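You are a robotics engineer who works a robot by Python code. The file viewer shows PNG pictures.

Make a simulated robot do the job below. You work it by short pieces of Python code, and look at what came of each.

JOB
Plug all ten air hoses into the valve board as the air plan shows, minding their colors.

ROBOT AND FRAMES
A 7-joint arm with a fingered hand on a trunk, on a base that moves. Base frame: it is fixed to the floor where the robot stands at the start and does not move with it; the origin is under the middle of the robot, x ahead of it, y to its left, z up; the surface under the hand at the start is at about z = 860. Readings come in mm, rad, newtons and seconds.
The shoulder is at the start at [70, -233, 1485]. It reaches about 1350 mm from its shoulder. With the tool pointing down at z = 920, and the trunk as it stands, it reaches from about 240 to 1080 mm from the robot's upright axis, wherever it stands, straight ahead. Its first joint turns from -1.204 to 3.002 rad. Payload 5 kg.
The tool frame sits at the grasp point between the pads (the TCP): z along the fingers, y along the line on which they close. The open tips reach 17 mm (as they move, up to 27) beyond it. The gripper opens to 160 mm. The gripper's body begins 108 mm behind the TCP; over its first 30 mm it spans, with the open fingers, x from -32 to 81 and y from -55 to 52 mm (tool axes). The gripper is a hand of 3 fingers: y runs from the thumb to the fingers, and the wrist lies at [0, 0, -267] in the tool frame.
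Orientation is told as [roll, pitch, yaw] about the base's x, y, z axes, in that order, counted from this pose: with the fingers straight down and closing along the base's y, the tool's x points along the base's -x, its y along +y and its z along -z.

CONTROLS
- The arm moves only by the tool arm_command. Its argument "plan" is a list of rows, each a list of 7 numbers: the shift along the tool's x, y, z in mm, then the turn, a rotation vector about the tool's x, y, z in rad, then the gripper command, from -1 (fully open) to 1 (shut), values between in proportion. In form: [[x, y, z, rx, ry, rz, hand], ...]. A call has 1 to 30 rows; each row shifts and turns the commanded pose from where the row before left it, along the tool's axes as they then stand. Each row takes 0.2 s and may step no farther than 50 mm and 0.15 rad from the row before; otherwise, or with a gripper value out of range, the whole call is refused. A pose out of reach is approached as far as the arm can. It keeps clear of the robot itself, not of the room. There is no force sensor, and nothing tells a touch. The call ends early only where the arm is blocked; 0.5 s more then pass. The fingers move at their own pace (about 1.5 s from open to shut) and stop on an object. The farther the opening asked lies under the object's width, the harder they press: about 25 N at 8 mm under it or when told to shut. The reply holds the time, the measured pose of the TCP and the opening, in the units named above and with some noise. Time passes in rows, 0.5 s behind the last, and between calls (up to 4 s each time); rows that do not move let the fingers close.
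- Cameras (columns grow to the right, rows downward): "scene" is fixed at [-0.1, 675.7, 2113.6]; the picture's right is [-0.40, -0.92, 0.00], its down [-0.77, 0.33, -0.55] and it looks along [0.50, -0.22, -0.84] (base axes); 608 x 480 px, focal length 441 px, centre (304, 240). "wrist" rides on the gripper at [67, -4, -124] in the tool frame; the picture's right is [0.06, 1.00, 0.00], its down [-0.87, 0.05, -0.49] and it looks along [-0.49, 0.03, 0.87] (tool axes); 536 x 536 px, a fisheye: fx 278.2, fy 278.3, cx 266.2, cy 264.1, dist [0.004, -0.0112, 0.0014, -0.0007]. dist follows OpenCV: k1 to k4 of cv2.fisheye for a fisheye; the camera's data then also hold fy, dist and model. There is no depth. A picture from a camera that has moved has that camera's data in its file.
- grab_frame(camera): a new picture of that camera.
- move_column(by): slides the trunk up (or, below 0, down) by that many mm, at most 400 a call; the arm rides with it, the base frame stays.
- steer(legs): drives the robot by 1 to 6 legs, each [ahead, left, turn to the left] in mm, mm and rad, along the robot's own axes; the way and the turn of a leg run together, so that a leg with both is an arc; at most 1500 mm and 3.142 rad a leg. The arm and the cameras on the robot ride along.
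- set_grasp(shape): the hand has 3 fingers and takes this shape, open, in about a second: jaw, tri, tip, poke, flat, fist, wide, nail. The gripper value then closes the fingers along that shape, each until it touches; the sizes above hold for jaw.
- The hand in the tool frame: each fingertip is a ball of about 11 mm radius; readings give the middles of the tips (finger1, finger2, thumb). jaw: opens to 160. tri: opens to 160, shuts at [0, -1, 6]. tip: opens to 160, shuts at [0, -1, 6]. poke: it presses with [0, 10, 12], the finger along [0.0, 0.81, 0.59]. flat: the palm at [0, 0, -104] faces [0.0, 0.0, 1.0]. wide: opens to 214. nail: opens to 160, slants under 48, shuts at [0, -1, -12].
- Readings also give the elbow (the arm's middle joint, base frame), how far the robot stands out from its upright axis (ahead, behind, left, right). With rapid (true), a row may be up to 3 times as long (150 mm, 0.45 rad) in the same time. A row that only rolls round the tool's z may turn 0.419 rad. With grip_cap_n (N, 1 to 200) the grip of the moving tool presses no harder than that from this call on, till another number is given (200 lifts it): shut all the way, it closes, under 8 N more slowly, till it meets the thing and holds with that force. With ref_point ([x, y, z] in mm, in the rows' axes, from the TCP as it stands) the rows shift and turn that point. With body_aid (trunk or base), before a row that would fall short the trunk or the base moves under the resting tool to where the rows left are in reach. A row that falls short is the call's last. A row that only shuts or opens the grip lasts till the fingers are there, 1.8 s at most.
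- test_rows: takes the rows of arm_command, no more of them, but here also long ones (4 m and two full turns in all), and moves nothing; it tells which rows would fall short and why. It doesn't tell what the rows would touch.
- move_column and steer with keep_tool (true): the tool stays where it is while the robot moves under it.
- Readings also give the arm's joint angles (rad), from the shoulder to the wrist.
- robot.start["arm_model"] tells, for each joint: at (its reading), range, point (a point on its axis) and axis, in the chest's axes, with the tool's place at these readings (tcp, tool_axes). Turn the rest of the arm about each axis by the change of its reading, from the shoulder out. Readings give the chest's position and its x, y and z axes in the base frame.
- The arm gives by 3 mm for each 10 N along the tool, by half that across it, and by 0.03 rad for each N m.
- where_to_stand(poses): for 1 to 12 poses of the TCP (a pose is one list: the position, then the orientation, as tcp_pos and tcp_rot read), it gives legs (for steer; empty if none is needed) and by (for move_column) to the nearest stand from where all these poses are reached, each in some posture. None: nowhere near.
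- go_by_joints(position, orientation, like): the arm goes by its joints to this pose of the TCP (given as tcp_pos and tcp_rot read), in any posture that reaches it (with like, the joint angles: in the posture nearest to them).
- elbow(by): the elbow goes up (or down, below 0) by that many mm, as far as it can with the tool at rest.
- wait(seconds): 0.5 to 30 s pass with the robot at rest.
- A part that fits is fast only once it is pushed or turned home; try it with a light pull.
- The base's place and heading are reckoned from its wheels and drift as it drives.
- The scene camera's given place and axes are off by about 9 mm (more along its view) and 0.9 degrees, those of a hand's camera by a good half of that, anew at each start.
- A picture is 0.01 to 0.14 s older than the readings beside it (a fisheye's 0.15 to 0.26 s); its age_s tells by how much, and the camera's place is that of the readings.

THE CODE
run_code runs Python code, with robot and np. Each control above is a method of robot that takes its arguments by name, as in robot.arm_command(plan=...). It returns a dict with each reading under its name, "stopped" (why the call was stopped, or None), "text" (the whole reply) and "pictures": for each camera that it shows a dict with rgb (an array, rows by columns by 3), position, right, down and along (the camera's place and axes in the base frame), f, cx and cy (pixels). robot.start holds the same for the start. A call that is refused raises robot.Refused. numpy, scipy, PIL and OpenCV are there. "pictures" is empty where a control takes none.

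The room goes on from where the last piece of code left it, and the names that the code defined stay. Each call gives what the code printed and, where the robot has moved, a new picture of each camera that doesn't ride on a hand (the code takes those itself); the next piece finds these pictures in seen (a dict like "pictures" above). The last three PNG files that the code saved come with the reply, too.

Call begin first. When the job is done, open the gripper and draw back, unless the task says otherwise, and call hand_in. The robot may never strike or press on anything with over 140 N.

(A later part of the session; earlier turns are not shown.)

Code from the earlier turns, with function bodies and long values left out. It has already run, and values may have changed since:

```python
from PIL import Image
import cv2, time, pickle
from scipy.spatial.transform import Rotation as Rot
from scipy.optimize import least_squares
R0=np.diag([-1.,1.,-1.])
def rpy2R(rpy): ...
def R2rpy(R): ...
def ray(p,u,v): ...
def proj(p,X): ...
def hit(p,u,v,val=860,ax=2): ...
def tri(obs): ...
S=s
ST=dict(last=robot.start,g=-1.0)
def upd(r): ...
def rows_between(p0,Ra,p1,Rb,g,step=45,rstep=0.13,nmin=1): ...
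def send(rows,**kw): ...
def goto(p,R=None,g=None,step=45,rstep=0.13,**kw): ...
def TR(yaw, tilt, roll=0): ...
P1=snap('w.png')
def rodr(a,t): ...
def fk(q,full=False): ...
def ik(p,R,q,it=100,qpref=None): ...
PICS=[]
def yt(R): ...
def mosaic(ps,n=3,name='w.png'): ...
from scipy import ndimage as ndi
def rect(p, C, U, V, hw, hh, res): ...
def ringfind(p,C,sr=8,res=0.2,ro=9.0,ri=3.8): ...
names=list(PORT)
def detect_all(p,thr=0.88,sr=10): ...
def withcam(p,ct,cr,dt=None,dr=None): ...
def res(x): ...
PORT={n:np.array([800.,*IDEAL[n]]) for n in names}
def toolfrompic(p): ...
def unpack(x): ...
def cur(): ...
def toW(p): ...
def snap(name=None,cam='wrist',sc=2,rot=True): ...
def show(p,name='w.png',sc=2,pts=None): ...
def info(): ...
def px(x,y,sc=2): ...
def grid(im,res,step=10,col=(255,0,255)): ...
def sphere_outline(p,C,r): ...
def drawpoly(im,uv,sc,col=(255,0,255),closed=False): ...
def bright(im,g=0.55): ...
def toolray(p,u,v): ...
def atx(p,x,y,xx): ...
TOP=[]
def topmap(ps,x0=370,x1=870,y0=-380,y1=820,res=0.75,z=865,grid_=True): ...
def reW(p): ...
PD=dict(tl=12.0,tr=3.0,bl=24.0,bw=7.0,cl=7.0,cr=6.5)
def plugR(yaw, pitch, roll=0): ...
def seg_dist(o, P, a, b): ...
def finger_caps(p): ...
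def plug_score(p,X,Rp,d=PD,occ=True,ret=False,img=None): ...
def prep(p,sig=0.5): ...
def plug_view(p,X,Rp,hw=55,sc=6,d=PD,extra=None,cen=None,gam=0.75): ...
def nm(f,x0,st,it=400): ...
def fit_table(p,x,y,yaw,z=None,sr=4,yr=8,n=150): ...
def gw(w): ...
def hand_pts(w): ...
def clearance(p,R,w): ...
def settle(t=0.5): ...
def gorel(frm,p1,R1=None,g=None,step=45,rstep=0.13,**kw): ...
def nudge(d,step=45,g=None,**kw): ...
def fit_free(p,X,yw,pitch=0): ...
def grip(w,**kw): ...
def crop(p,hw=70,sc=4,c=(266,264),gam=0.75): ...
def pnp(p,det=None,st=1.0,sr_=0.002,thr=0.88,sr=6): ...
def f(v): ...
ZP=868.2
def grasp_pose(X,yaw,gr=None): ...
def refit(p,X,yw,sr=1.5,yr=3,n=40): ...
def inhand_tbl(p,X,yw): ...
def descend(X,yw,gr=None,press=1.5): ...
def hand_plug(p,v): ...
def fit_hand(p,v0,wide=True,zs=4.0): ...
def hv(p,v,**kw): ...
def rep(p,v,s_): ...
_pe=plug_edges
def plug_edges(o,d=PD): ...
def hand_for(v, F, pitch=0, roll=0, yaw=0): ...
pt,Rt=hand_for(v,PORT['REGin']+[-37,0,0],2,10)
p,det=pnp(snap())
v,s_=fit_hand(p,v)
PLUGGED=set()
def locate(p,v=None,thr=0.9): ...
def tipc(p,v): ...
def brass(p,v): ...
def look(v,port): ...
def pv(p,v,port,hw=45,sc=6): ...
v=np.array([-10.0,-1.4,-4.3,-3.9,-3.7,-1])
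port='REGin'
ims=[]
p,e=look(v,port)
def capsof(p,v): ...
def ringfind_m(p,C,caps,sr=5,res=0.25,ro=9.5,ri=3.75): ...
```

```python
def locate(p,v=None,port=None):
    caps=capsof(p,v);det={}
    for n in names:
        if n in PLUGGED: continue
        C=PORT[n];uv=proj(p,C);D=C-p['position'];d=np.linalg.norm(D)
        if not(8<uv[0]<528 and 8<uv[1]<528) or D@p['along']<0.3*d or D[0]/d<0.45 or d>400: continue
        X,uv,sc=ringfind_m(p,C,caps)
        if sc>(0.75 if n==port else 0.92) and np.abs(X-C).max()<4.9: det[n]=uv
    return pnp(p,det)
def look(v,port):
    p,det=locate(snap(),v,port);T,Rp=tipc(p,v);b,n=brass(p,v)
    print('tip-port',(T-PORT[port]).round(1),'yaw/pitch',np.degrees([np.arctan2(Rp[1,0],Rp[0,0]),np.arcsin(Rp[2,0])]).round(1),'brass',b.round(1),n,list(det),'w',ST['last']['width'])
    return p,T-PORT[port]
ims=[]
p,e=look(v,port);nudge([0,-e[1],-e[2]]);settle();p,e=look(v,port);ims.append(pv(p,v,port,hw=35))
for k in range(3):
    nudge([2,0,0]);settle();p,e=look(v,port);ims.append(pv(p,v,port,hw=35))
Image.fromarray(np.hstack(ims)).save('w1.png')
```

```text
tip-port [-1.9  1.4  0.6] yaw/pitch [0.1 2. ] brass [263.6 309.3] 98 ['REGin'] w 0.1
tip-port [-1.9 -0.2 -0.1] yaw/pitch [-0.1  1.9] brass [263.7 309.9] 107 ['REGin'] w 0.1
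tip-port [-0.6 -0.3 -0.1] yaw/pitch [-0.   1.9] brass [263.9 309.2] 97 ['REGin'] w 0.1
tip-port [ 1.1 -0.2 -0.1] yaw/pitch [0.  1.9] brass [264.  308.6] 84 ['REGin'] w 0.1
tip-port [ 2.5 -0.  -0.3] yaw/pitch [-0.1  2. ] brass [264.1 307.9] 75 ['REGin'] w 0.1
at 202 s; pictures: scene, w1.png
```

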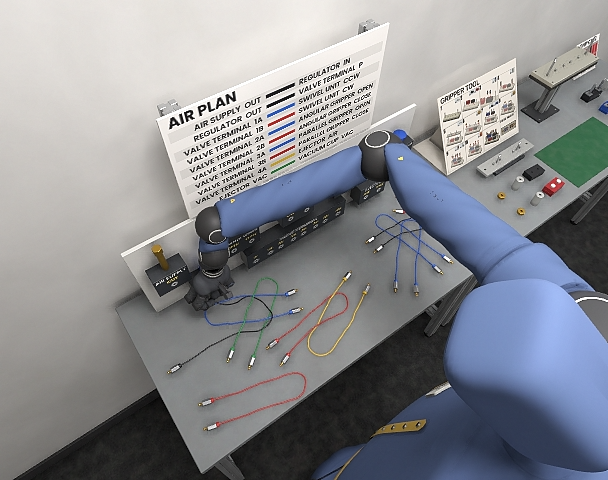

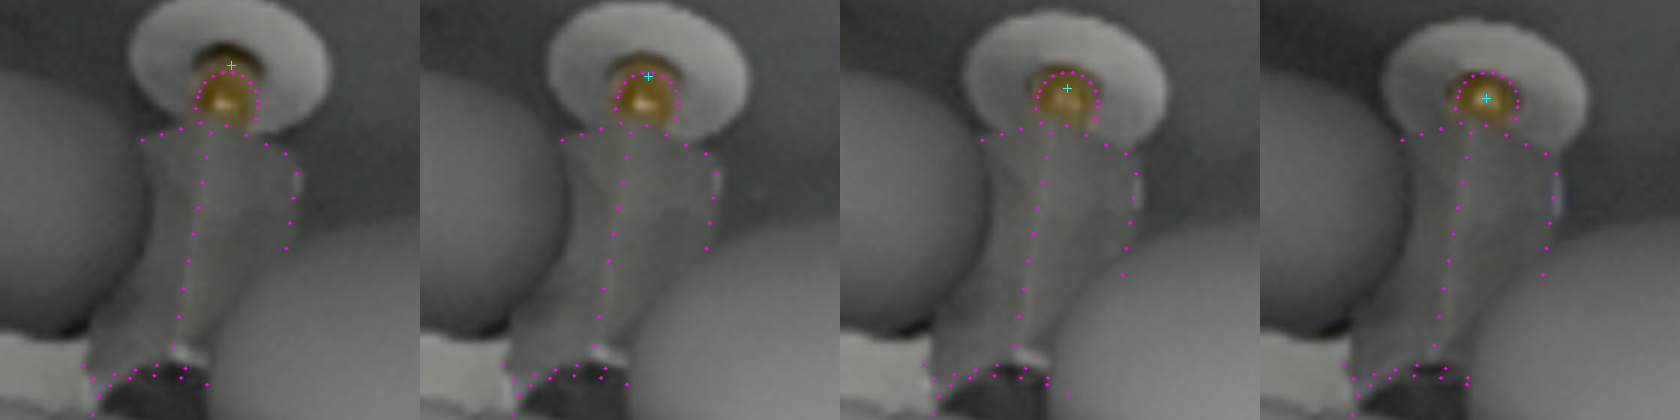

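```python
ims=[]
for k in range(4):
    nudge([2.5,0,0]);settle();p,e=look(v,port);ims.append(pv(p,v,port,hw=35));print('    ',p['tcp'][0],ST['last']['fingertips'])
Image.fromarray(np.hstack(ims)).save('w1.png')
```

```text
tip-port [ 4.8  0.3 -0.3] yaw/pitch [-0.1  1.9] brass [263.7 306. ] 31 ['REGin'] w 0.1
     [768.241 541.917 913.754] [[15.2, 2.0, -10.4], [-14.4, 11.3, -9.8], [0.5, -15.3, -12.1]]
tip-port [ 6.2  0.2 -0.8] yaw/pitch [0.  1.8] brass [264.  305.8] 14 ['REGin'] w 0.1
     [769.588 541.757 913.224] [[15.2, 2.0, -10.4], [-14.4, 11.3, -9.8], [0.5, -15.3, -12.1]]
tip-port [ 6.2 -0.1 -0. ] yaw/pitch [-0.  2.] brass [264.3 305.1] 9 ['REGin'] w 0.1
     [769.616 541.463 913.93 ] [[15.2, 2.0, -10.4], [-14.4, 11.3, -9.8], [0.5, -15.3, -12.1]]
tip-port [11.4  0.3 -0.4] yaw/pitch [-0.1  2. ] brass [0. 0.] 0 ['REGin'] w 0.1
     [774.779 541.929 913.543] [[15.6, 3.4, -10.9], [-14.4, 11.3, -9.8], [0.5, -15.3, -12.1]]
at 206 s; pictures: scene, w1.png
```

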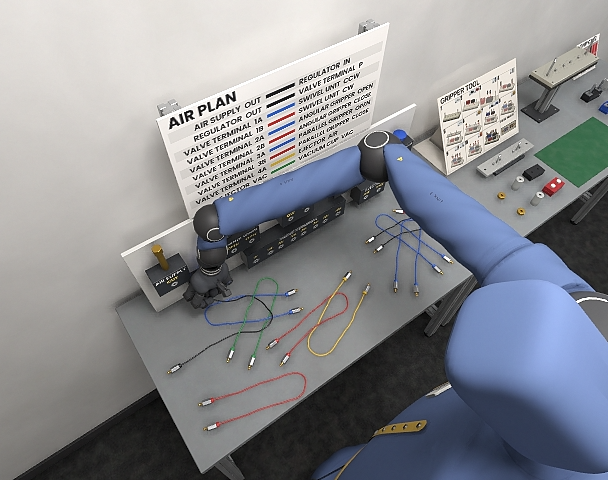

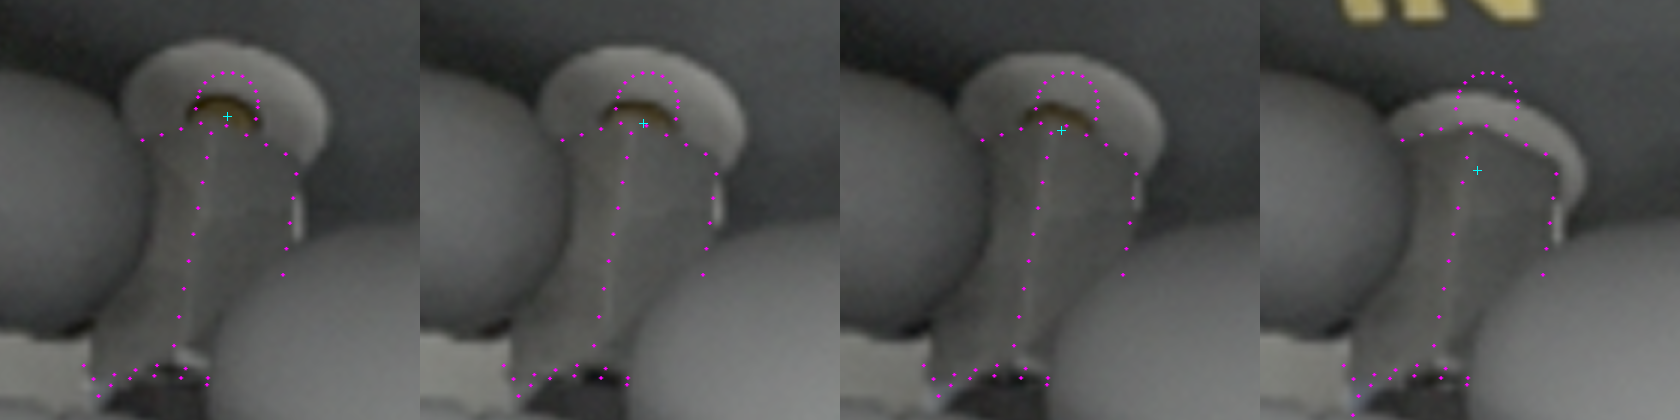

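```python
ims=[]
for d in (2,-4.5,-2,-1.5,3.5):
    nudge([d,0,0]);settle();p,e=look(v,port);ims.append(pv(p,v,port,hw=32));print('    ',p['tcp'][0],ST['last']['fingertips'])
Image.fromarray(np.hstack(ims)).save('w1.png')
```

```text
tip-port [12.6  0.3 -0.7] yaw/pitch [-0.   1.9] brass [260.7 319.4] 3 ['REGin'] w 0.1
     [775.988 541.883 913.385] [[15.6, 3.4, -10.9], [-14.4, 11.3, -9.8], [0.5, -15.3, -12.1]]
tip-port [12.5  0.2 -0.2] yaw/pitch [-0.   1.9] brass [261.1 319.4] 5 ['REGin'] w 0.1
     [775.911 541.743 913.866] [[14.3, 2.1, -10.6], [-14.4, 11.3, -9.8], [0.5, -15.3, -12.1]]
tip-port [12.2 -0.1 -0.2] yaw/pitch [-0.1  2. ] brass [261.5 319.5] 4 ['REGin'] w 0.1
     [775.563 541.529 913.806] [[14.8, 2.9, -10.4], [-14.4, 11.3, -9.8], [0.5, -15.3, -12.1]]
tip-port [11.  -0.2  0.9] yaw/pitch [-0.   1.9] brass [261.7 319.6] 3 ['REGin'] w 0.1
     [774.411 541.33  914.889] [[14.8, 2.9, -10.4], [-14.4, 11.3, -9.8], [0.5, -15.3, -12.1]]
tip-port [11.2 -0.2  0.9] yaw/pitch [0.  1.9] brass [261.7 319.6] 3 ['REGin'] w 0.1
     [774.556 541.325 914.928] [[14.8, 2.9, -10.4], [-14.4, 11.3, -9.8], [0.5, -15.3, -12.1]]
at 211 s; pictures: scene, w1.png
```

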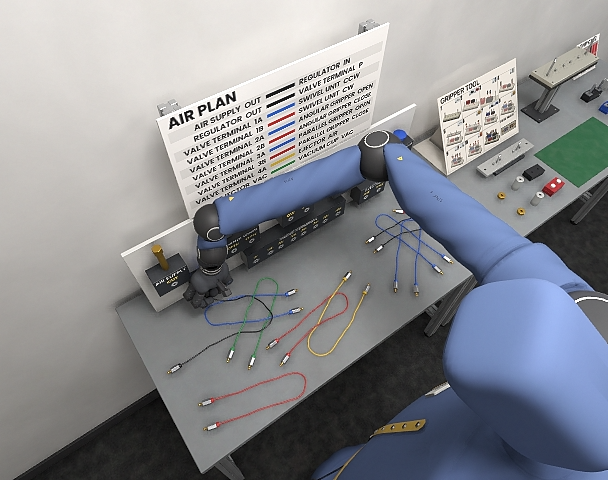

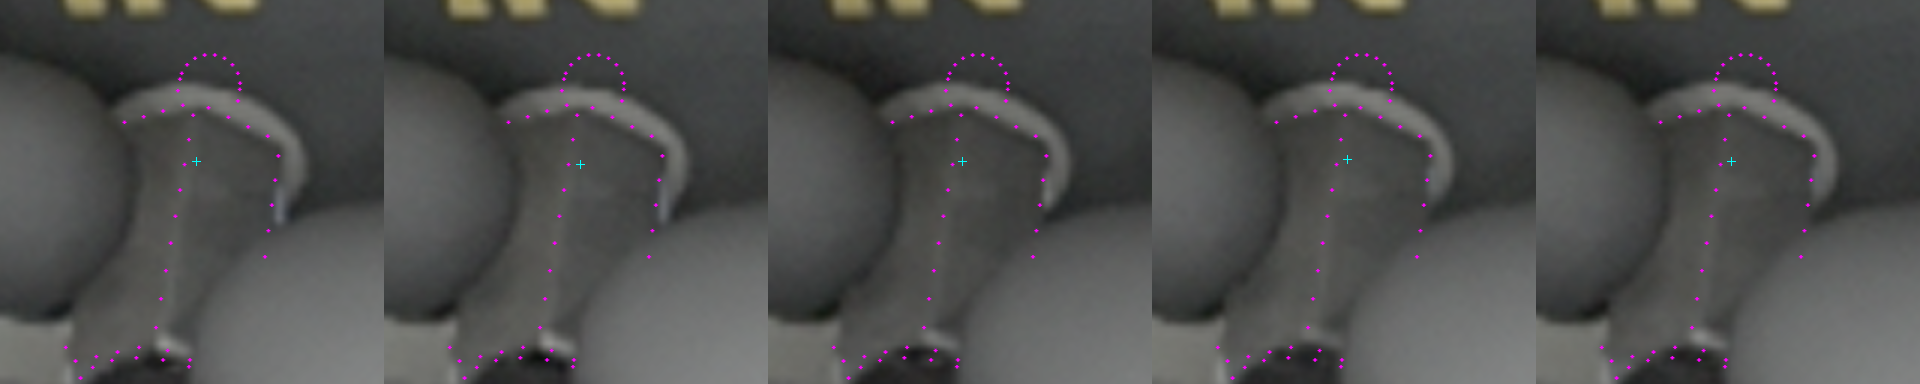

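```python
grip(26)
nudge([-6,0,0]);nudge([-10,-4,28],step=12);nudge([-25,0,10]);settle();info()
PLUGGED.add('REGin')
p,det=locate(snap());print(list(det))
def seat(p,port,roll=10):
    img=prep(p);C=PORT[port]
    f=lambda v:-plug_score(p,C+[v[0],v[1],0],plugR(v[2],v[3],v[4]),img=img)+0.02*v[1]**2+0.001*(v[2]**2+v[3]**2)
    c=[nm(f,[x,0,0,0,r],[.6,.3,1,1,6],150) for x in(0,-2,-5) for r in(roll,roll+30)]
    v,s_=min(c,key=lambda a:a[1]);print(port,'seat dx,dy,yaw,pitch,roll',v.round(1),round(-s_,2))
    return plug_view(p,C+[v[0],v[1],0],plugR(v[2],v[3],v[4]),hw=45,gam=0.6)
Image.fromarray(seat(p,'REGin')).save('w2.png');show(p,'w1.png')
```

```text
grip 26 25.9 [[14.9, 22.7, -11.8], [-15.2, 23.7, -10.3], [0.7, -25.3, -12.3]]
t 215.1 tcp [734.2 534.6 951.8] yaw,tilt,roll [4.22 6.43 9.48] w 25.9 q [ 1.43  0.27 -1.75  1.65 -1.18 -0.22  1.29] elb [ 616.   72. 1401.] col -875.0
['REGout', 'P']
REGin seat dx,dy,yaw,pitch,roll [-0.6  0.1  1.  -0.8  4.7] 2.92
at 215 s; pictures: scene, w2.png, w1.png
```

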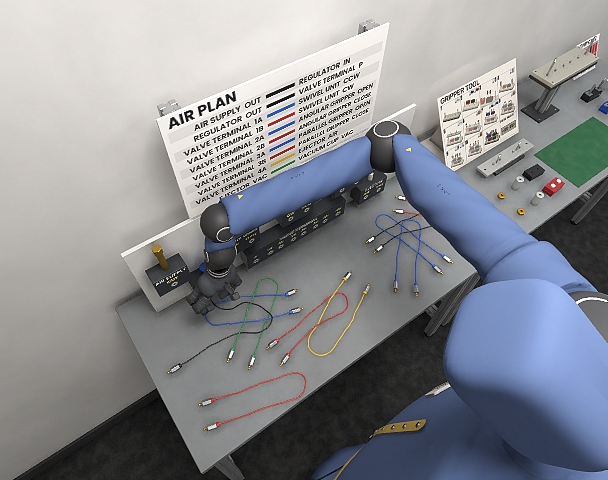

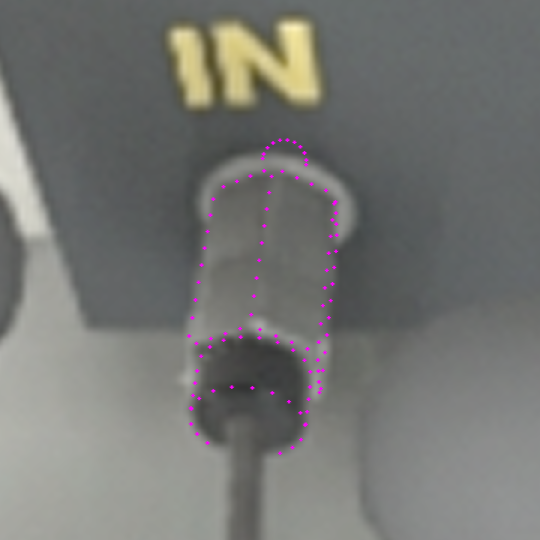

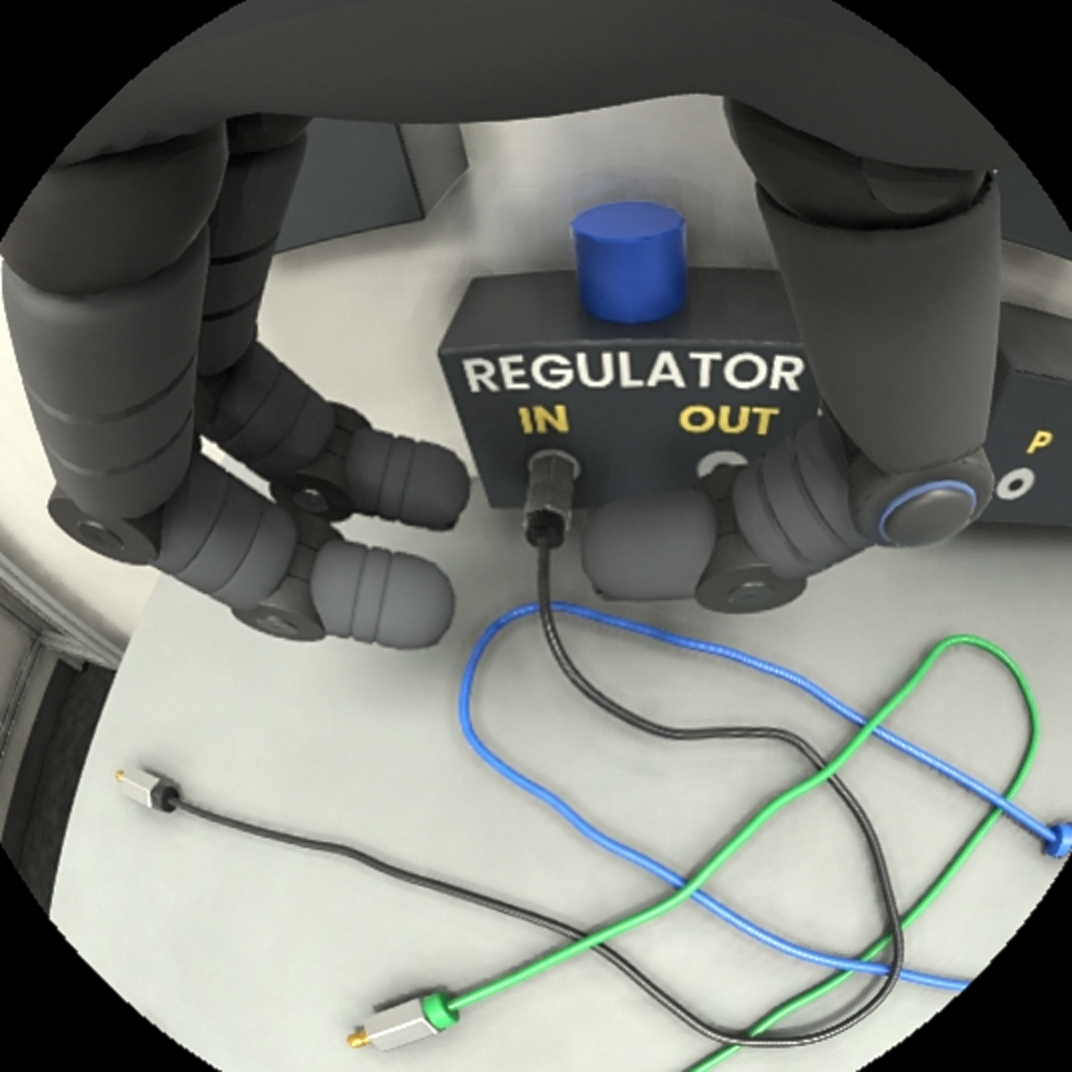

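```python
for a,b in (((539,510),(849,501)),((543,236),(841,272))):
    print('plan',tri([(toW(P1),*px(*a)),(toW(S),b[0]/3,b[1]/3)]))
GR=dict(phi=11,tilt=0,roll=1.2,s=23.5,n=-0.4,h=-10.5)
V0=np.array([-10.0,-1.4,-4.3,-3.9,-3.7,-1])
def hover(x,y,yaw,h=45,w=26,sr=7,yr=12):
    X=np.array([x,y,ZP])+10*plugR(yaw,0)[:,0];pg,Rg=grasp_pose(X,yaw)
    c=clearance(pg,Rg,w)
    if c[0]<5: print('clearance',c);raise RuntimeError
    goto(pg+[0,0,h],Rg,g=gw(w),step=35);settle();info()
    p=snap();X,yw,s_=fit_table(p,x,y,yaw,sr=sr,yr=yr,n=400);print('plug',X,round(yw,1),round(s_,2))
    return p,X,yw,s_
def pick(p,X,yw,press=1.8,gr=None):
    pg,Rg=grasp_pose(X,yw,gr)
    gorel(p['tcp'],pg+[0,0,14],Rg,step=12);settle()
    p=snap();X,yw,s_=refit(p,X,yw,2,4,60);X2,_,_=fit_free(p,X,yw);pg,Rg=grasp_pose(X,yw,gr);print('plug',X,round(yw,1),round(s_,2),'free z',round(X2[2],1))
    ims=[plug_view(p,X,plugR(yw,0),hw=50,sc=4)]
    gorel(p['tcp'],pg+[0,0,-press],Rg,step=5);settle()
    grip(0,grip_cap_n=5);ims.append(crop(snap(),50,4,(266,280)))
    nudge([0,0,4],step=8);nudge([0,0,6],step=8);nudge([0,0,20],step=8)
    grip(0,grip_cap_n=12);grip(0,grip_cap_n=25);settle(1)
    p=snap();v,s_=fit_hand(p,V0,zs=2.5);rep(p,v,s_);ims.append(hv(p,v,hw=40,sc=5))
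    Image.fromarray(np.hstack(ims)).save('pick.png');return v
goto([680,600,990],TR(30,0));goto([660,690,950],TR(95,0))
p,X,yw,s_=hover(658,718,88)
if s_>3: v=pick(p,X,yw)
```

```text
plan (array([ 859.477,  213.113, 1199.387]), [9.9, 9.9])
plan (array([ 846.259,  213.963, 1462.598]), [9.8, 9.8])
t 221.2 tcp [657.7 706.4 901.7] yaw,tilt,roll [98.9  0.2  1. ] w 25.9 q [ 1.56 -0.22 -2.11  1.36 -1.04  0.12 -0.11] elb [ 608.  344. 1479.] col -891.0
plug [660.643 734.436 868.2  ] 89.3 4.18
plug [658.793 732.82  868.2  ] 89.3 3.6 free z 867.6
grip 0 10.0 [[15.3, 11.7, -12.3], [-15.2, 13.8, -12.7], [0.2, -18.9, -14.5]]
grip 0 3.0 [[15.0, 9.1, -12.7], [-14.9, 12.9, -11.0], [0.0, -15.3, -13.4]]
grip 0 0.8 [[15.8, 7.2, -12.6], [-14.9, 12.9, -11.0], [0.5, -15.9, -12.6]]
in hand [-10.1  -1.1  -3.5  -7.3  -4.7   1.5] score 3.42 front [-24.9  -3.   -2.3] s of tips [42.4 12.7 24.4]
at 232 s; pictures: scene, pick.png
```

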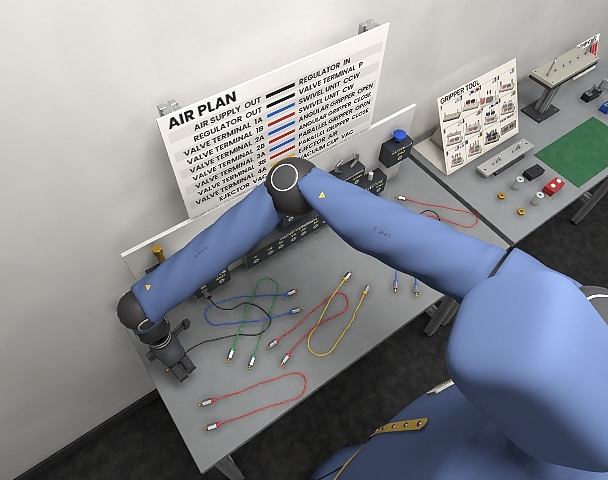

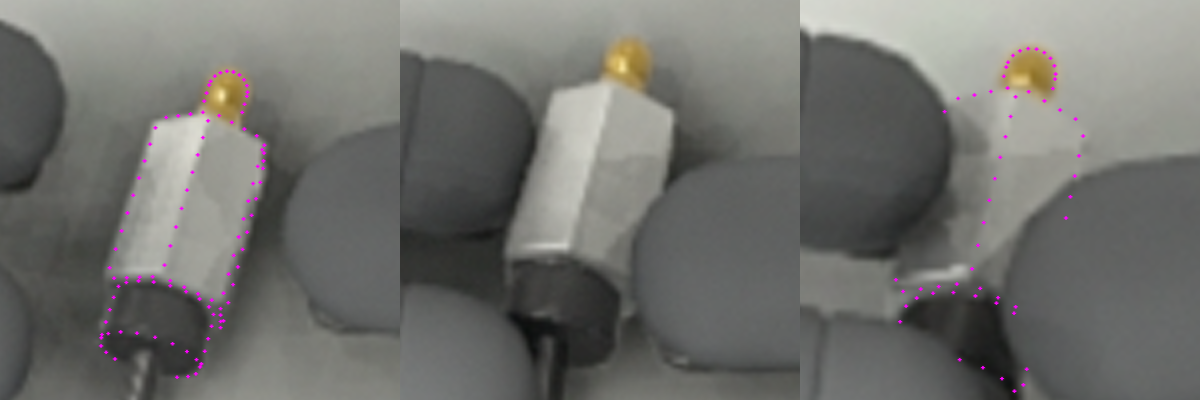

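```python
def approach(v,port,roll=0,pitch=2,via=None,step=25):
    c=clearance(*hand_for(v,PORT[port],pitch,roll),8);print('clearance at home',c)
    pt,Rt=hand_for(v,PORT[port]+[-37,0,0],pitch,roll)
    if via is not None:
        for w in via: goto(w[0],Rt if len(w)<2 or w[1] is None else w[1],step=step,rstep=0.1)
    goto(pt,Rt,step=20,rstep=0.1);settle();info()
    p,e=look(v,port);pt,Rt=hand_for(v,PORT[port]+[-22,0,0],pitch,roll);gorel(p['tcp'],pt,Rt,step=6);settle()
    p,e=look(v,port);return p,e
def feed(v,port,b0=None):
    ims=[]
    for tx in (-3,-2,-2):
        p,e=look(v,port)
        if tx==-2 and abs(e[1])<0.5 and abs(e[2])<0.6 and abs(e[0]+2)<1.2: break
        nudge([tx-e[0],-e[1],-e[2]],step=6);settle()
    else: p,e=look(v,port)
    ims.append(pv(p,v,port,hw=32,sc=5));cmd=e[0];ok=False
    for k,d in enumerate((2.5,2.5,2.5,2.5,2.5,2.5,2,2)):
        nudge([d,0,0]);cmd+=d;settle();p,e=look(v,port)
        if k in (1,3): ims.append(pv(p,v,port,hw=32,sc=5))
        if e[0]<3.5 and cmd-e[0]>3.5: print('STUCK at the face');break
        if e[0]>10.5 and cmd>=15: ok=True;break
    ims.append(pv(p,v,port,hw=32,sc=5));print('cmd',round(cmd,1),'ok',ok,'brass',brass(p,v)[1])
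    if ok:
        home=e[0];nudge([home-3.5-cmd,0,0]);settle();p,e=look(v,port);ims.append(pv(p,v,port,hw=32,sc=5));nudge([3,0,0]);cmd=home-0.5
        ok=e[0]>home-2 and brass(p,v)[1]<12;print('pull test',ok)
    Image.fromarray(np.hstack(ims)).save('feed.png');return ok,cmd
def release(port,roll=0,w=25):
    grip(w);R=plugR(0,0,roll)
    nudge([-6,0,0]);nudge(R@[-10,0,28],step=12);nudge([-25,0,10]);settle()
    PLUGGED.add(port);p,det=locate(snap())
    a=cv2.resize(np.rot90(bright(p['rgb'],0.8),2),(720,720),interpolation=cv2.INTER_CUBIC);b=cv2.resize(seat(p,port,roll),(360,360))
    Image.fromarray(np.hstack([a,np.vstack([b,0*b])])).save('rel.png')
port='ASout'
p,e=approach(v,port,0,via=[([660,690,960],cur()[1]),([700,630,1030],None)])
Image.fromarray(pv(p,v,port)).save('w1.png')
```

```text
clearance at home (0.1, array([-15.,  15.,   6.]))
t 239.2 tcp [ 740.2  609.5 1035.3] yaw,tilt,roll [ 6.93  6.68 -0.54] w 0.7 q [ 1.56  0.03 -1.8   1.51 -1.33 -0.12  1.37] elb [ 632.  205. 1494.] col -898.0
tip-port [-24.3   0.   -0.5] yaw/pitch [-0.2  1.9] brass [261.5 306.6] 79 ['ASout', 'REGout', 'PGopen'] w 0.7
tip-port [-10.7   0.7   0.8] yaw/pitch [0.2 2.3] brass [261.7 306.2] 89 ['ASout'] w 0.7
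at 241 s; pictures: scene, w1.png
```

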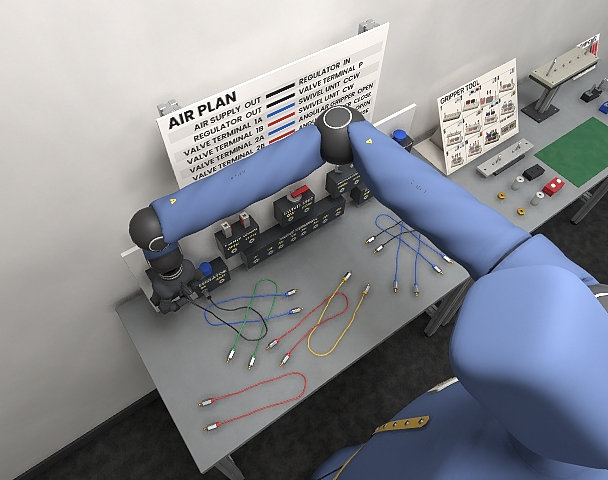

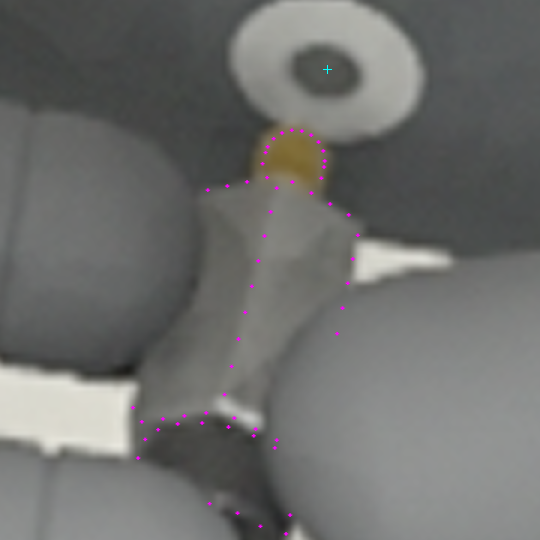

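```python
ok,cmd=feed(v,port)
if ok: release(port,0)
```

```text
tip-port [-10.7   0.7   0.8] yaw/pitch [0.2 2.3] brass [261.7 306.2] 90 ['ASout'] w 0.7
tip-port [-2.9 -0.7  0.1] yaw/pitch [0.3 2.3] brass [261.6 306.3] 83 ['ASout'] w 0.7
tip-port [-1.6  0.3 -0.4] yaw/pitch [0.2 2.3] brass [261.6 306.4] 85 ['ASout'] w 0.7
tip-port [ 0.9  0.1 -0.2] yaw/pitch [0.2 2.2] brass [261.5 306.5] 87 ['ASout'] w 0.7
tip-port [ 3.4  0.4 -0.4] yaw/pitch [0.1 2.2] brass [261.4 304.8] 72 ['ASout'] w 0.4
tip-port [ 4.6  0.4 -0.2] yaw/pitch [0.3 2.3] brass [262.  304.1] 57 ['ASout'] w 0.3
tip-port [ 7.3  0.4 -0.3] yaw/pitch [0.2 2.2] brass [261.4 302.7] 10 ['ASout'] w 0.3
tip-port [ 9.1  0.5 -0.8] yaw/pitch [0.2 2.3] brass [0. 0.] 0 ['ASout'] w 0.3
tip-port [11.1  0.3  0.4] yaw/pitch [0.2 2.3] brass [259. 318.] 2 ['ASout'] w 0.3
tip-port [13.7  0.3 -0.6] yaw/pitch [0.2 2.1] brass [260. 317.] 27 ['ASout'] w 0.2
cmd 15.4 ok True brass 27
tip-port [13.   0.1 -0.3] yaw/pitch [0.2 2.4] brass [260. 317.] 25 ['ASout'] w 0.2
pull test False
at 252 s; pictures: scene, feed.png
```

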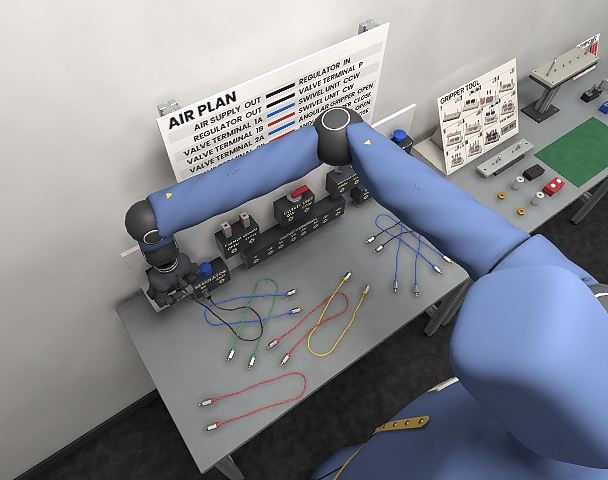

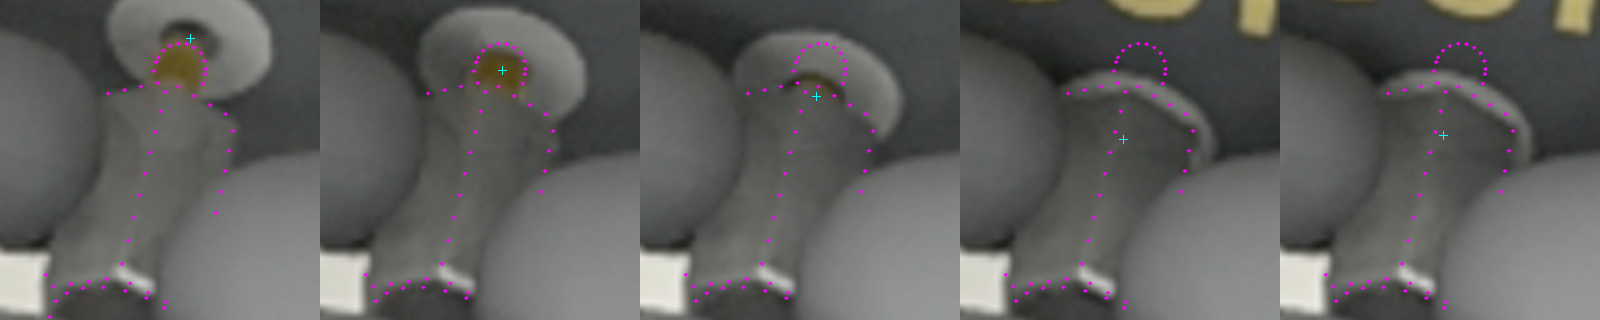

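```python
def feed(v,port,lim=15):
    ims=[]
    for tx in (-3,-2,-2):
        p,e=look(v,port)
        if tx==-2 and abs(e[1])<0.5 and abs(e[2])<0.6 and abs(e[0]+2)<1.2: break
        nudge([tx-e[0],-e[1],-e[2]],step=6);settle()
    else: p,e=look(v,port)
    ims.append(pv(p,v,port,hw=32,sc=5));cmd=e[0];ok=False
    for k,d in enumerate((2.5,2.5,2.5,2.5,2.5,2.5,2,2)):
        nudge([d,0,0]);cmd+=d;settle();p,e=look(v,port)
        if k in (1,3): ims.append(pv(p,v,port,hw=32,sc=5))
        if e[0]<3.5 and cmd-e[0]>3.5: print('STUCK at the face');break
        if e[0]>10.5 and cmd>=lim and (cmd-e[0]>2.5 or e[0]>13.5): ok=True;break
    ims.append(pv(p,v,port,hw=32,sc=5));print('cmd',round(cmd,1),'ok',ok)
    if ok:
        home=e[0];nudge([home-4-cmd,0,0]);settle();p,e=look(v,port);ims.append(pv(p,v,port,hw=32,sc=5));nudge([3.5,0,0]);cmd=home-0.5
        ok=e[0]>home-2.2;print('pull test',ok)
    Image.fromarray(np.hstack(ims)).save('feed.png');return ok,cmd
release(port,0)
def overview(ys=(560,200,-130),name='map.png',z=1085,x=600,**kw):
    global TOP
    TOP=[];upd(robot.set_grasp(shape='nail'));ST['g']=-1
    for y in ys:
        goto([x,y,z],TR(0,-10));settle();TOP.append(snap())
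    Image.fromarray(topmap(TOP,z=866,**kw)).save(name)
goto([660,590,1085])
overview((560,330),y0=100)
```

```text
grip 25 24.0 [[15.0, 24.1, -12.2], [-14.6, 22.1, -11.0], [-0.3, -25.7, -13.4]]
ASout seat dx,dy,yaw,pitch,roll [-2.3  0.2 -0.1 -5.3 -2. ] 3.34
at 264 s; pictures: scene, rel.png, map.png
```

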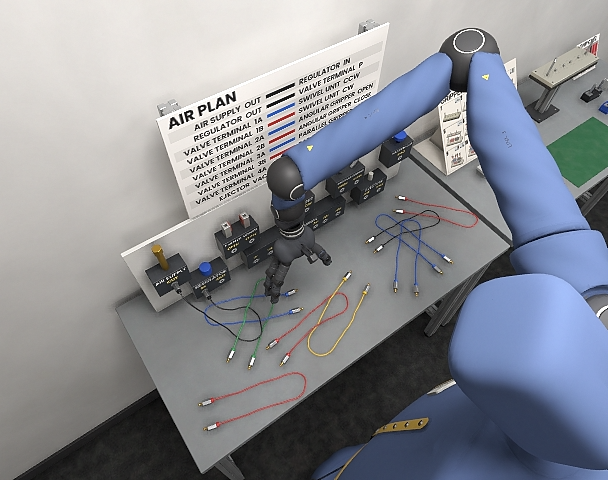

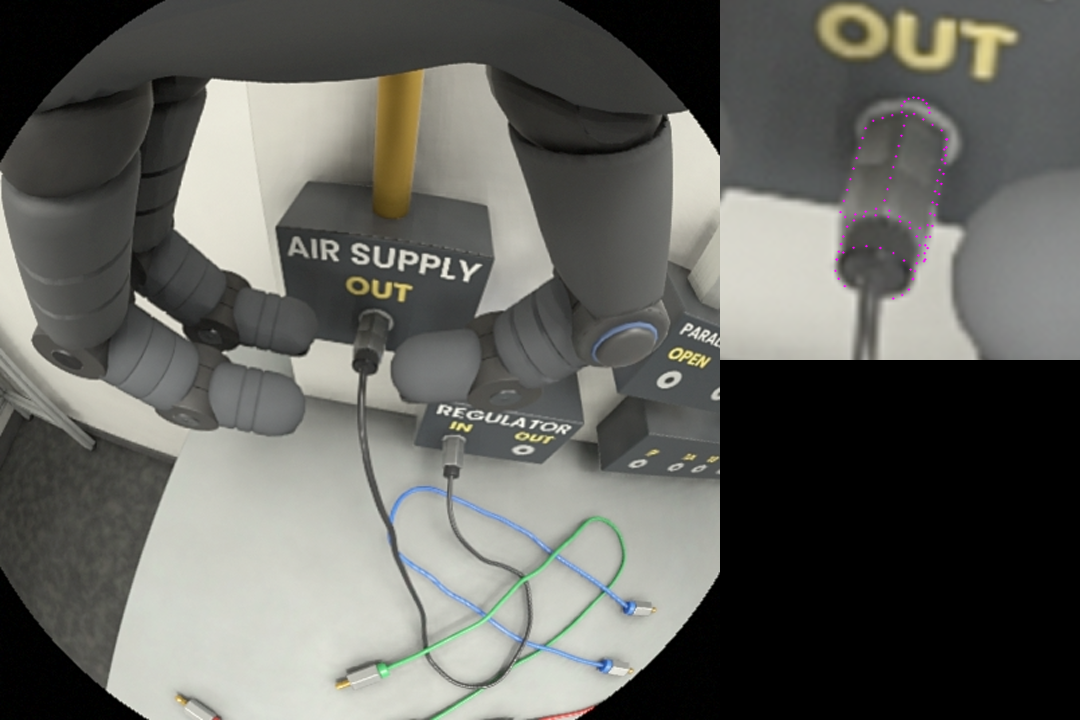

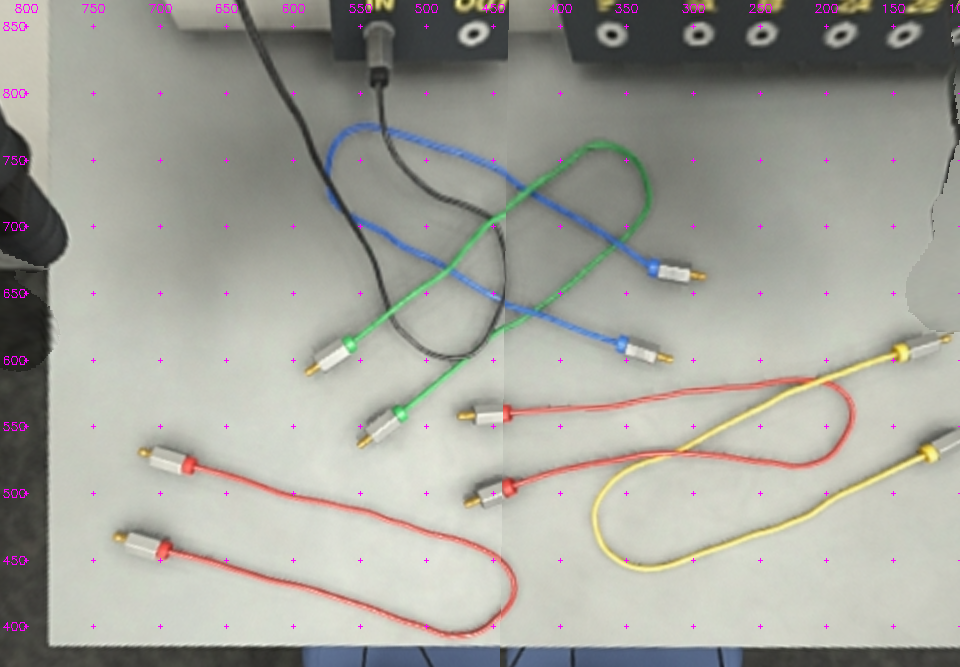

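```python
goto([640,330,1000],TR(-45,0),g=gw(24))
p,X,yw,s_=hover(664,314,-95,w=24)
Xn,ywn,sn=fit_table(p,606,337,-106,sr=6,yr=10,n=300);print(Xn,ywn,sn)
show(p,'w1.png',pts=[X,Xn])
```

```text
t 268.9 tcp [662.7 328.5 901.7] yaw,tilt,roll [-83.88   0.15   1.07] w 24.2 q [ 1.54  0.48 -2.02  1.87 -1.13 -0.18  2.84] elb [ 586.  -41. 1451.] col -876.0
plug [664.634 303.954 868.2  ] -100.2 4.28
[604.224 328.018 868.2  ] -108.11535710300271 4.287093173397812
at 269 s; pictures: scene, w1.png
```

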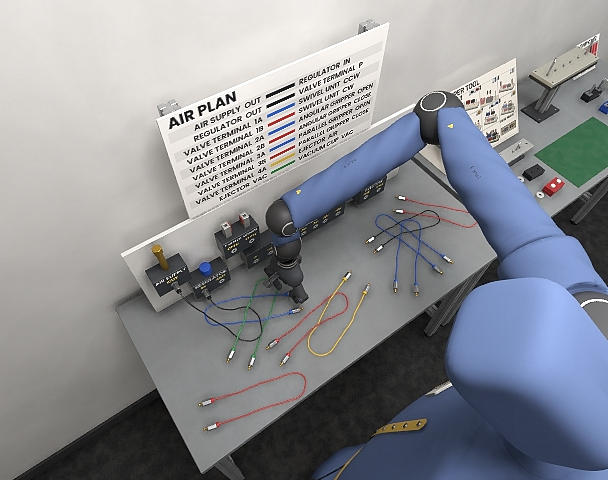

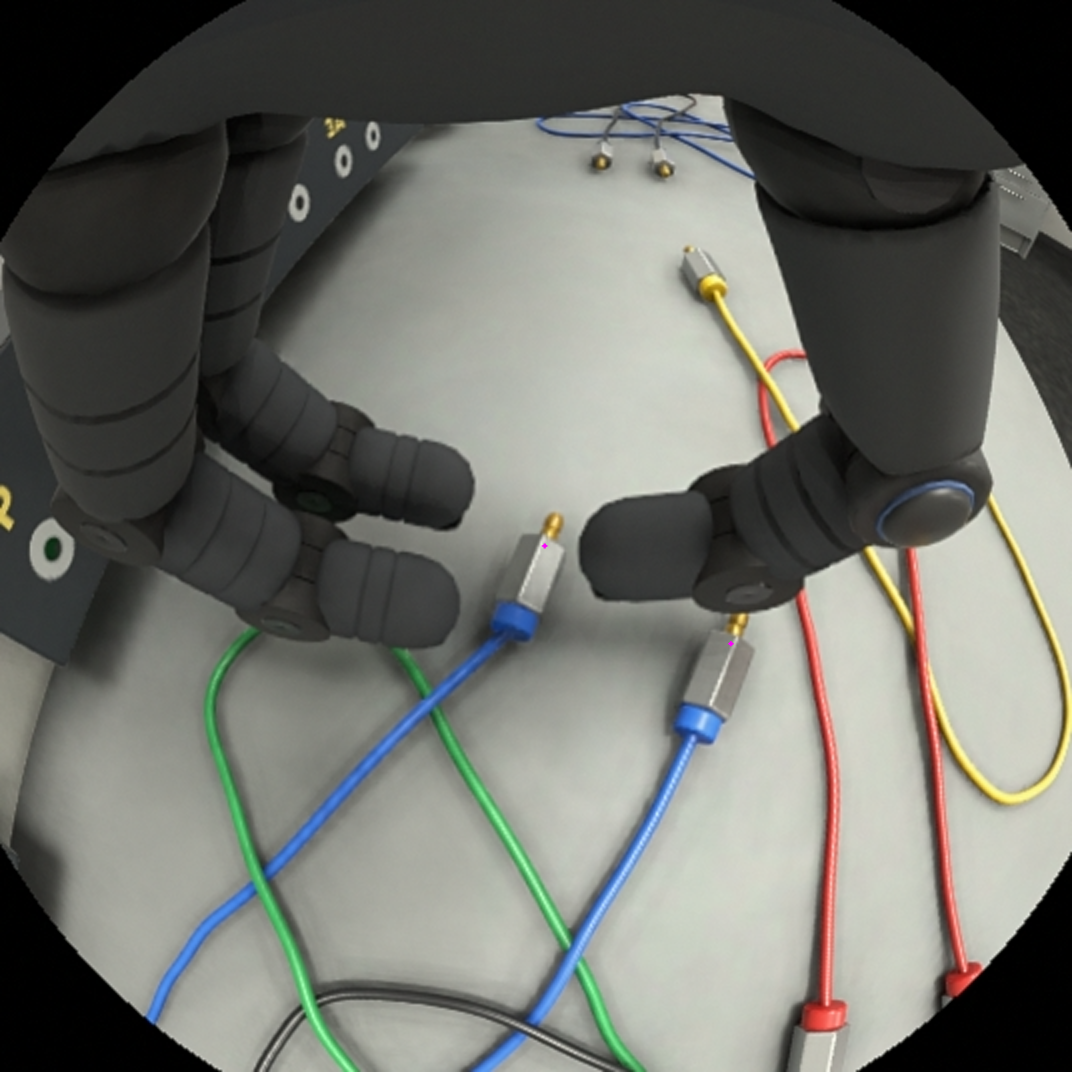

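```python
upd(robot.elbow(by=-90));info()
p,X,yw,s_=hover(607.3,337.5,-108,w=23,sr=3,yr=4)
if s_>3 and abs(yt(cur()[1])[0]-(yw+11))<3: v=pick(p,X,yw)
info()
```

```text
t 270.1 tcp [662.9 328.1 901.9] yaw,tilt,roll [-83.88   0.09   1.07] w 24.2 q [ 1.33  0.53 -1.73  1.84 -1.35 -0.29  2.77] elb [ 557.  -67. 1364.] col -876.0
t 272.4 tcp [622.2 345.9 902.3] yaw,tilt,roll [-94.43  -0.32   0.79] w 23.8 q [ 1.23  0.53 -1.61  1.91 -1.46 -0.36  3.02] elb [ 544.  -65. 1316.] col -876.0
plug [605.672 326.23  868.2  ] -102.7 3.93
plug [602.422 327.493 868.2  ] -108.0 4.0 free z 869.8
grip 0 8.7 [[15.6, 9.7, -11.7], [-15.6, 15.4, -12.3], [-0.1, -18.9, -14.0]]
grip 0 3.1 [[14.8, 8.4, -12.3], [-15.6, 13.2, -11.6], [0.0, -15.9, -13.0]]
grip 0 0.5 [[14.4, 6.2, -12.7], [-15.6, 13.2, -11.6], [-0.2, -15.3, -12.1]]
in hand [-11.4  -0.4  -1.7  -5.8  -7.9   3.9] score 3.82 front [-26.2  -1.9   0.4] s of tips [42.6 13.6 26. ]
t 282.5 tcp [611.7 347.2 870.9] yaw,tilt,roll [-96.33  -0.89   1.13] w 0.5 q [ 1.14  0.53 -1.57  1.9  -1.46 -0.44  3.03] elb [ 529.  -67. 1281.] col -876.0
at 282 s; pictures: scene, pick.png
```

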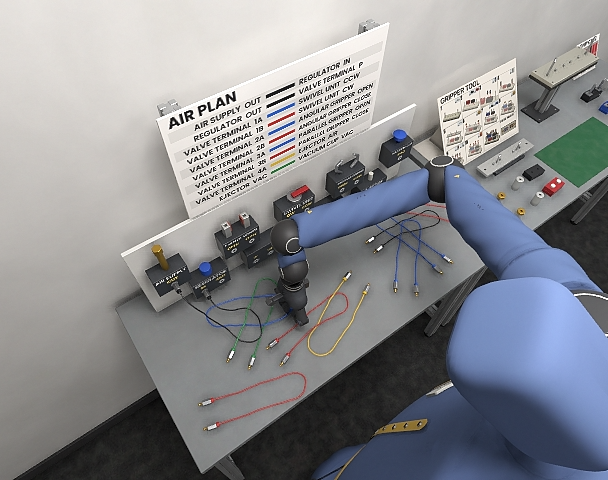

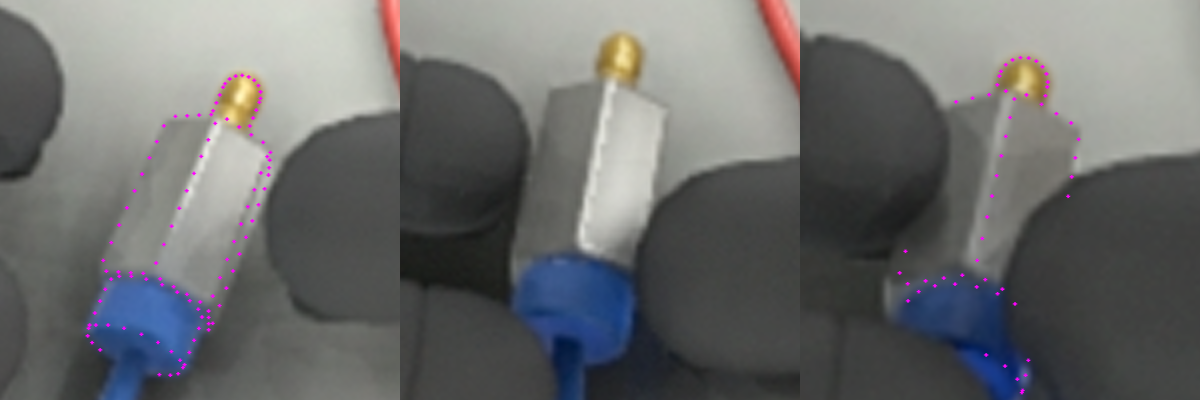

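```python
print(ST['last']['text'])
p0,R_=cur();goto(p0+[0,-5,25],TR(-85,0),step=10);info()
upd(robot.elbow(by=100));info()
goto([640,220,950],TR(-80,0),step=15);info()
goto([660,60,990],TR(-70,0),step=15);settle();info()
p=snap();v,s_=fit_hand(p,V0,zs=1.0);rep(p,v,s_);Image.fromarray(hv(p,v,hw=40)).save('w1.png')
```

```text
time_s: 282.5
tcp_pos: [529.9, 468.4, 871.6]
tcp_rot: [0.019, 0.016, -1.477]
width: 0.5
shape: nail
fingertips: [[14.4, 6.2, -12.7], [-15.6, 13.2, -11.6], [-0.2, -15.3, -12.1]]
joint angles: [1.145, 0.529, -1.569, 1.895, -1.464, -0.44, 3.028]
elbow: [532.6, 41.0, 1280.8]
trunk travel left (down, up): [-876.0, 64.0]
robot x, y, heading: [-84.2, 403.1, 0.209]
stands out: [720.0, 280.0, 280.0, 564.0]
chest position: [-77.8, 400.3, 1485.4]
chest axes: [[0.9774, 0.2113, -0.0045], [-0.2113, 0.9774, 0.0031], [0.005, -0.0021, 1.0]]
t 283.6 tcp [612.5 340.8 894.7] yaw,tilt,roll [-84.97  -0.14  -0.36] w 0.5 q [ 1.25  0.53 -1.66  1.92 -1.43 -0.34  2.87] elb [ 550.  -65. 1328.] col -876.0
t 284.9 tcp [612.2 341.1 894.4] yaw,tilt,roll [-85.14  -0.03  -0.42] w 0.5 q [ 1.47  0.48 -1.96  1.94 -1.2  -0.24  2.92] elb [ 580.  -42. 1418.] col -876.0
t 287.4 tcp [641.1 221.3 951. ] yaw,tilt,roll [-79.87  -0.08   0.15] w 0.5 q [ 1.56  0.7  -1.96  2.   -1.21 -0.17  2.67] elb [ 522. -147. 1469.] col -876.0
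t 291.5 tcp [659.5  59.9 993.1] yaw,tilt,roll [-70.3   -0.19   0.03] w 0.4 q [ 1.6   0.96 -1.96  1.95 -1.23 -0.12  2.21] elb [ 424. -258. 1506.] col -899.0
in hand [-9.8 -0.2 -4.3 -6.3 -8.9 -0.6] score 4.3 front [-24.6  -1.8  -1.9] s of tips [40.8 11.9 24.1]
at 291 s; pictures: scene, w1.png
```

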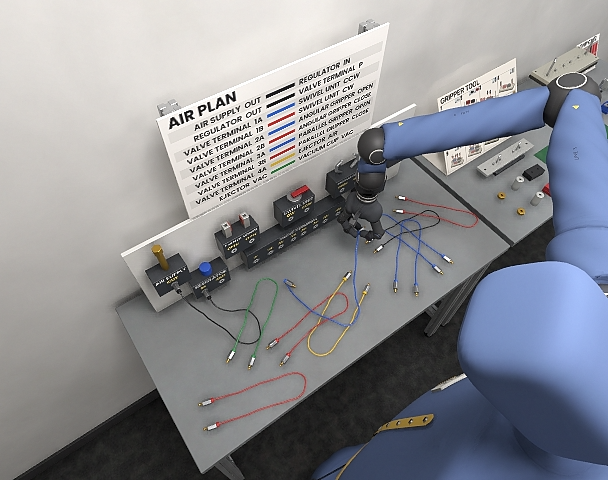

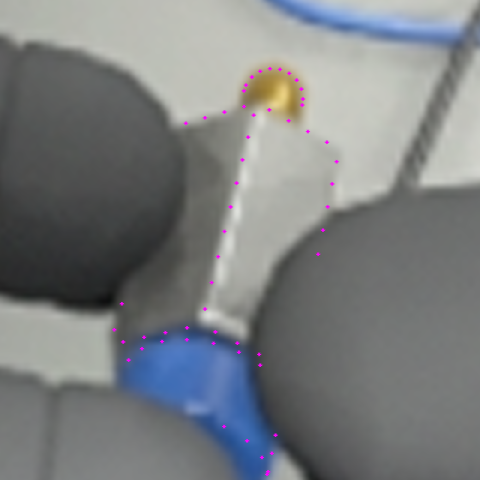

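```python
# register the scene camera to the board with the ring centres
Sw=toW(robot.start['pictures']['scene']);Sn=toW(seen['scene'])
obsS={'ASout':(523,851),'REGin':(613,872),'REGout':(666,843),'PGopen':(702,750),'PGclose':(755,722),'P':(768,781),'1A':(811,758),'1B':(843,740),'2A':(881,717),'2B':(911,700),'3A':(948,678),'3B':(976,662),'4A':(1015,641),'CW':(873,655),'CCW':(921,630),'EJair':(1098,591),'EJvac':(1136,569)}
pts=[PORT[k] for k in obsS]+[np.array(a) for a in([524,693,868],[460,712,868],[488,25,868],[455,-131,868])]
uvs=[((a+.5)/3-.5,(b+.5)/3-.5) for a,b in list(obsS.values())+[(617,1209),(632,1280),(1187,860),(1314,808)]]
def scam(d,p):
    q=dict(p);Rd=Rot.from_rotvec(d[3:]).as_matrix();q['position']=Sw['position']+d[:3]
    for k in('right','down','along'):q[k]=Rd@Sw[k]
    return q
SD=least_squares(lambda d:np.r_[((proj(scam(d,Sw),np.array(pts))-uvs)/0.5).ravel(),d[:3]/12,d[3:]/0.02],np.zeros(6),loss='soft_l1').x
print(SD,np.abs(proj(scam(SD,Sw),np.array(pts))-uvs).max(1).round(1))
def smap(name='smap.png',new=True,**kw):
    p=scam(SD,robot.grab_frame(camera='scene')['pictures']['scene'] if new else seen['scene'])
    Image.fromarray(topmap([p],z=866,res=1.0,**kw)).save(name)
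smap()
```

```text
[ 1.125  8.677  9.692 -0.02   0.002 -0.007] [0.3 0.2 0.5 0.3 0.2 0.4 0.4 0.3 0.1 0.1 0.3 0.1 0.3 0.3 0.3 0.2 0.3 1.  0.7 0.9 0.7]
at 291 s; pictures: smap.png
```

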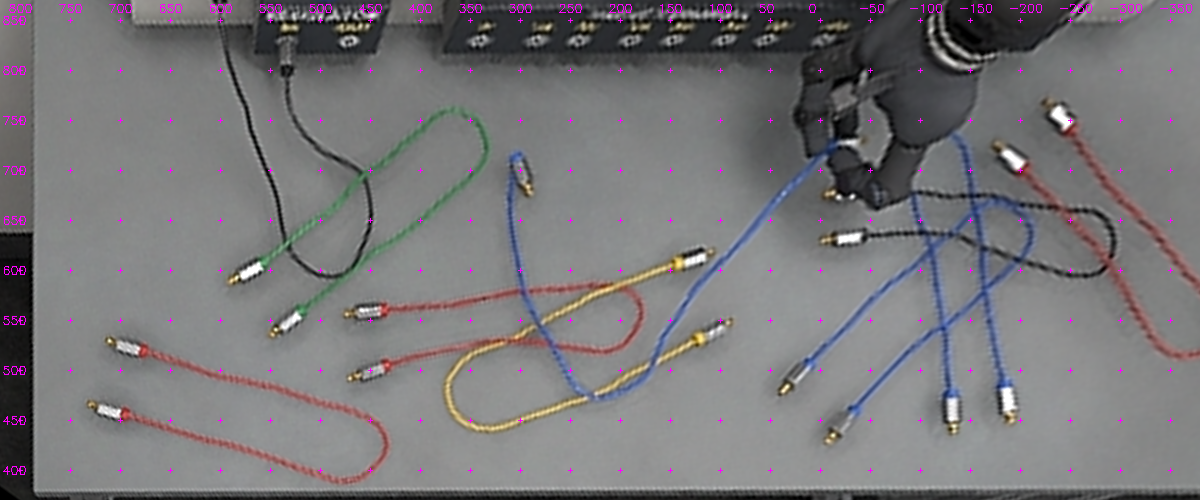

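```python
goto([660,130,1060],TR(-30,0),step=20);goto([680,210,1040],TR(5,5),step=20);settle();info()
p=snap('w1.png');v,s_=fit_hand(p,v,zs=1.0,wide=False);rep(p,v,s_)
```

```text
t 295.8 tcp [ 680.8  209.4 1040.1] yaw,tilt,roll [ 4.74  5.08 -0.2 ] w 0.4 q [ 1.71  0.72 -2.    2.03 -1.2  -0.14  1.2 ] elb [ 516. -160. 1548.] col -894.0
in hand [-10.3  -0.2  -3.9  -6.1  -7.8  -0.8] score 3.83 front [-25.1  -1.8  -1.8] s of tips [41.2 12.3 24.5]
at 296 s; pictures: scene, w1.png
```

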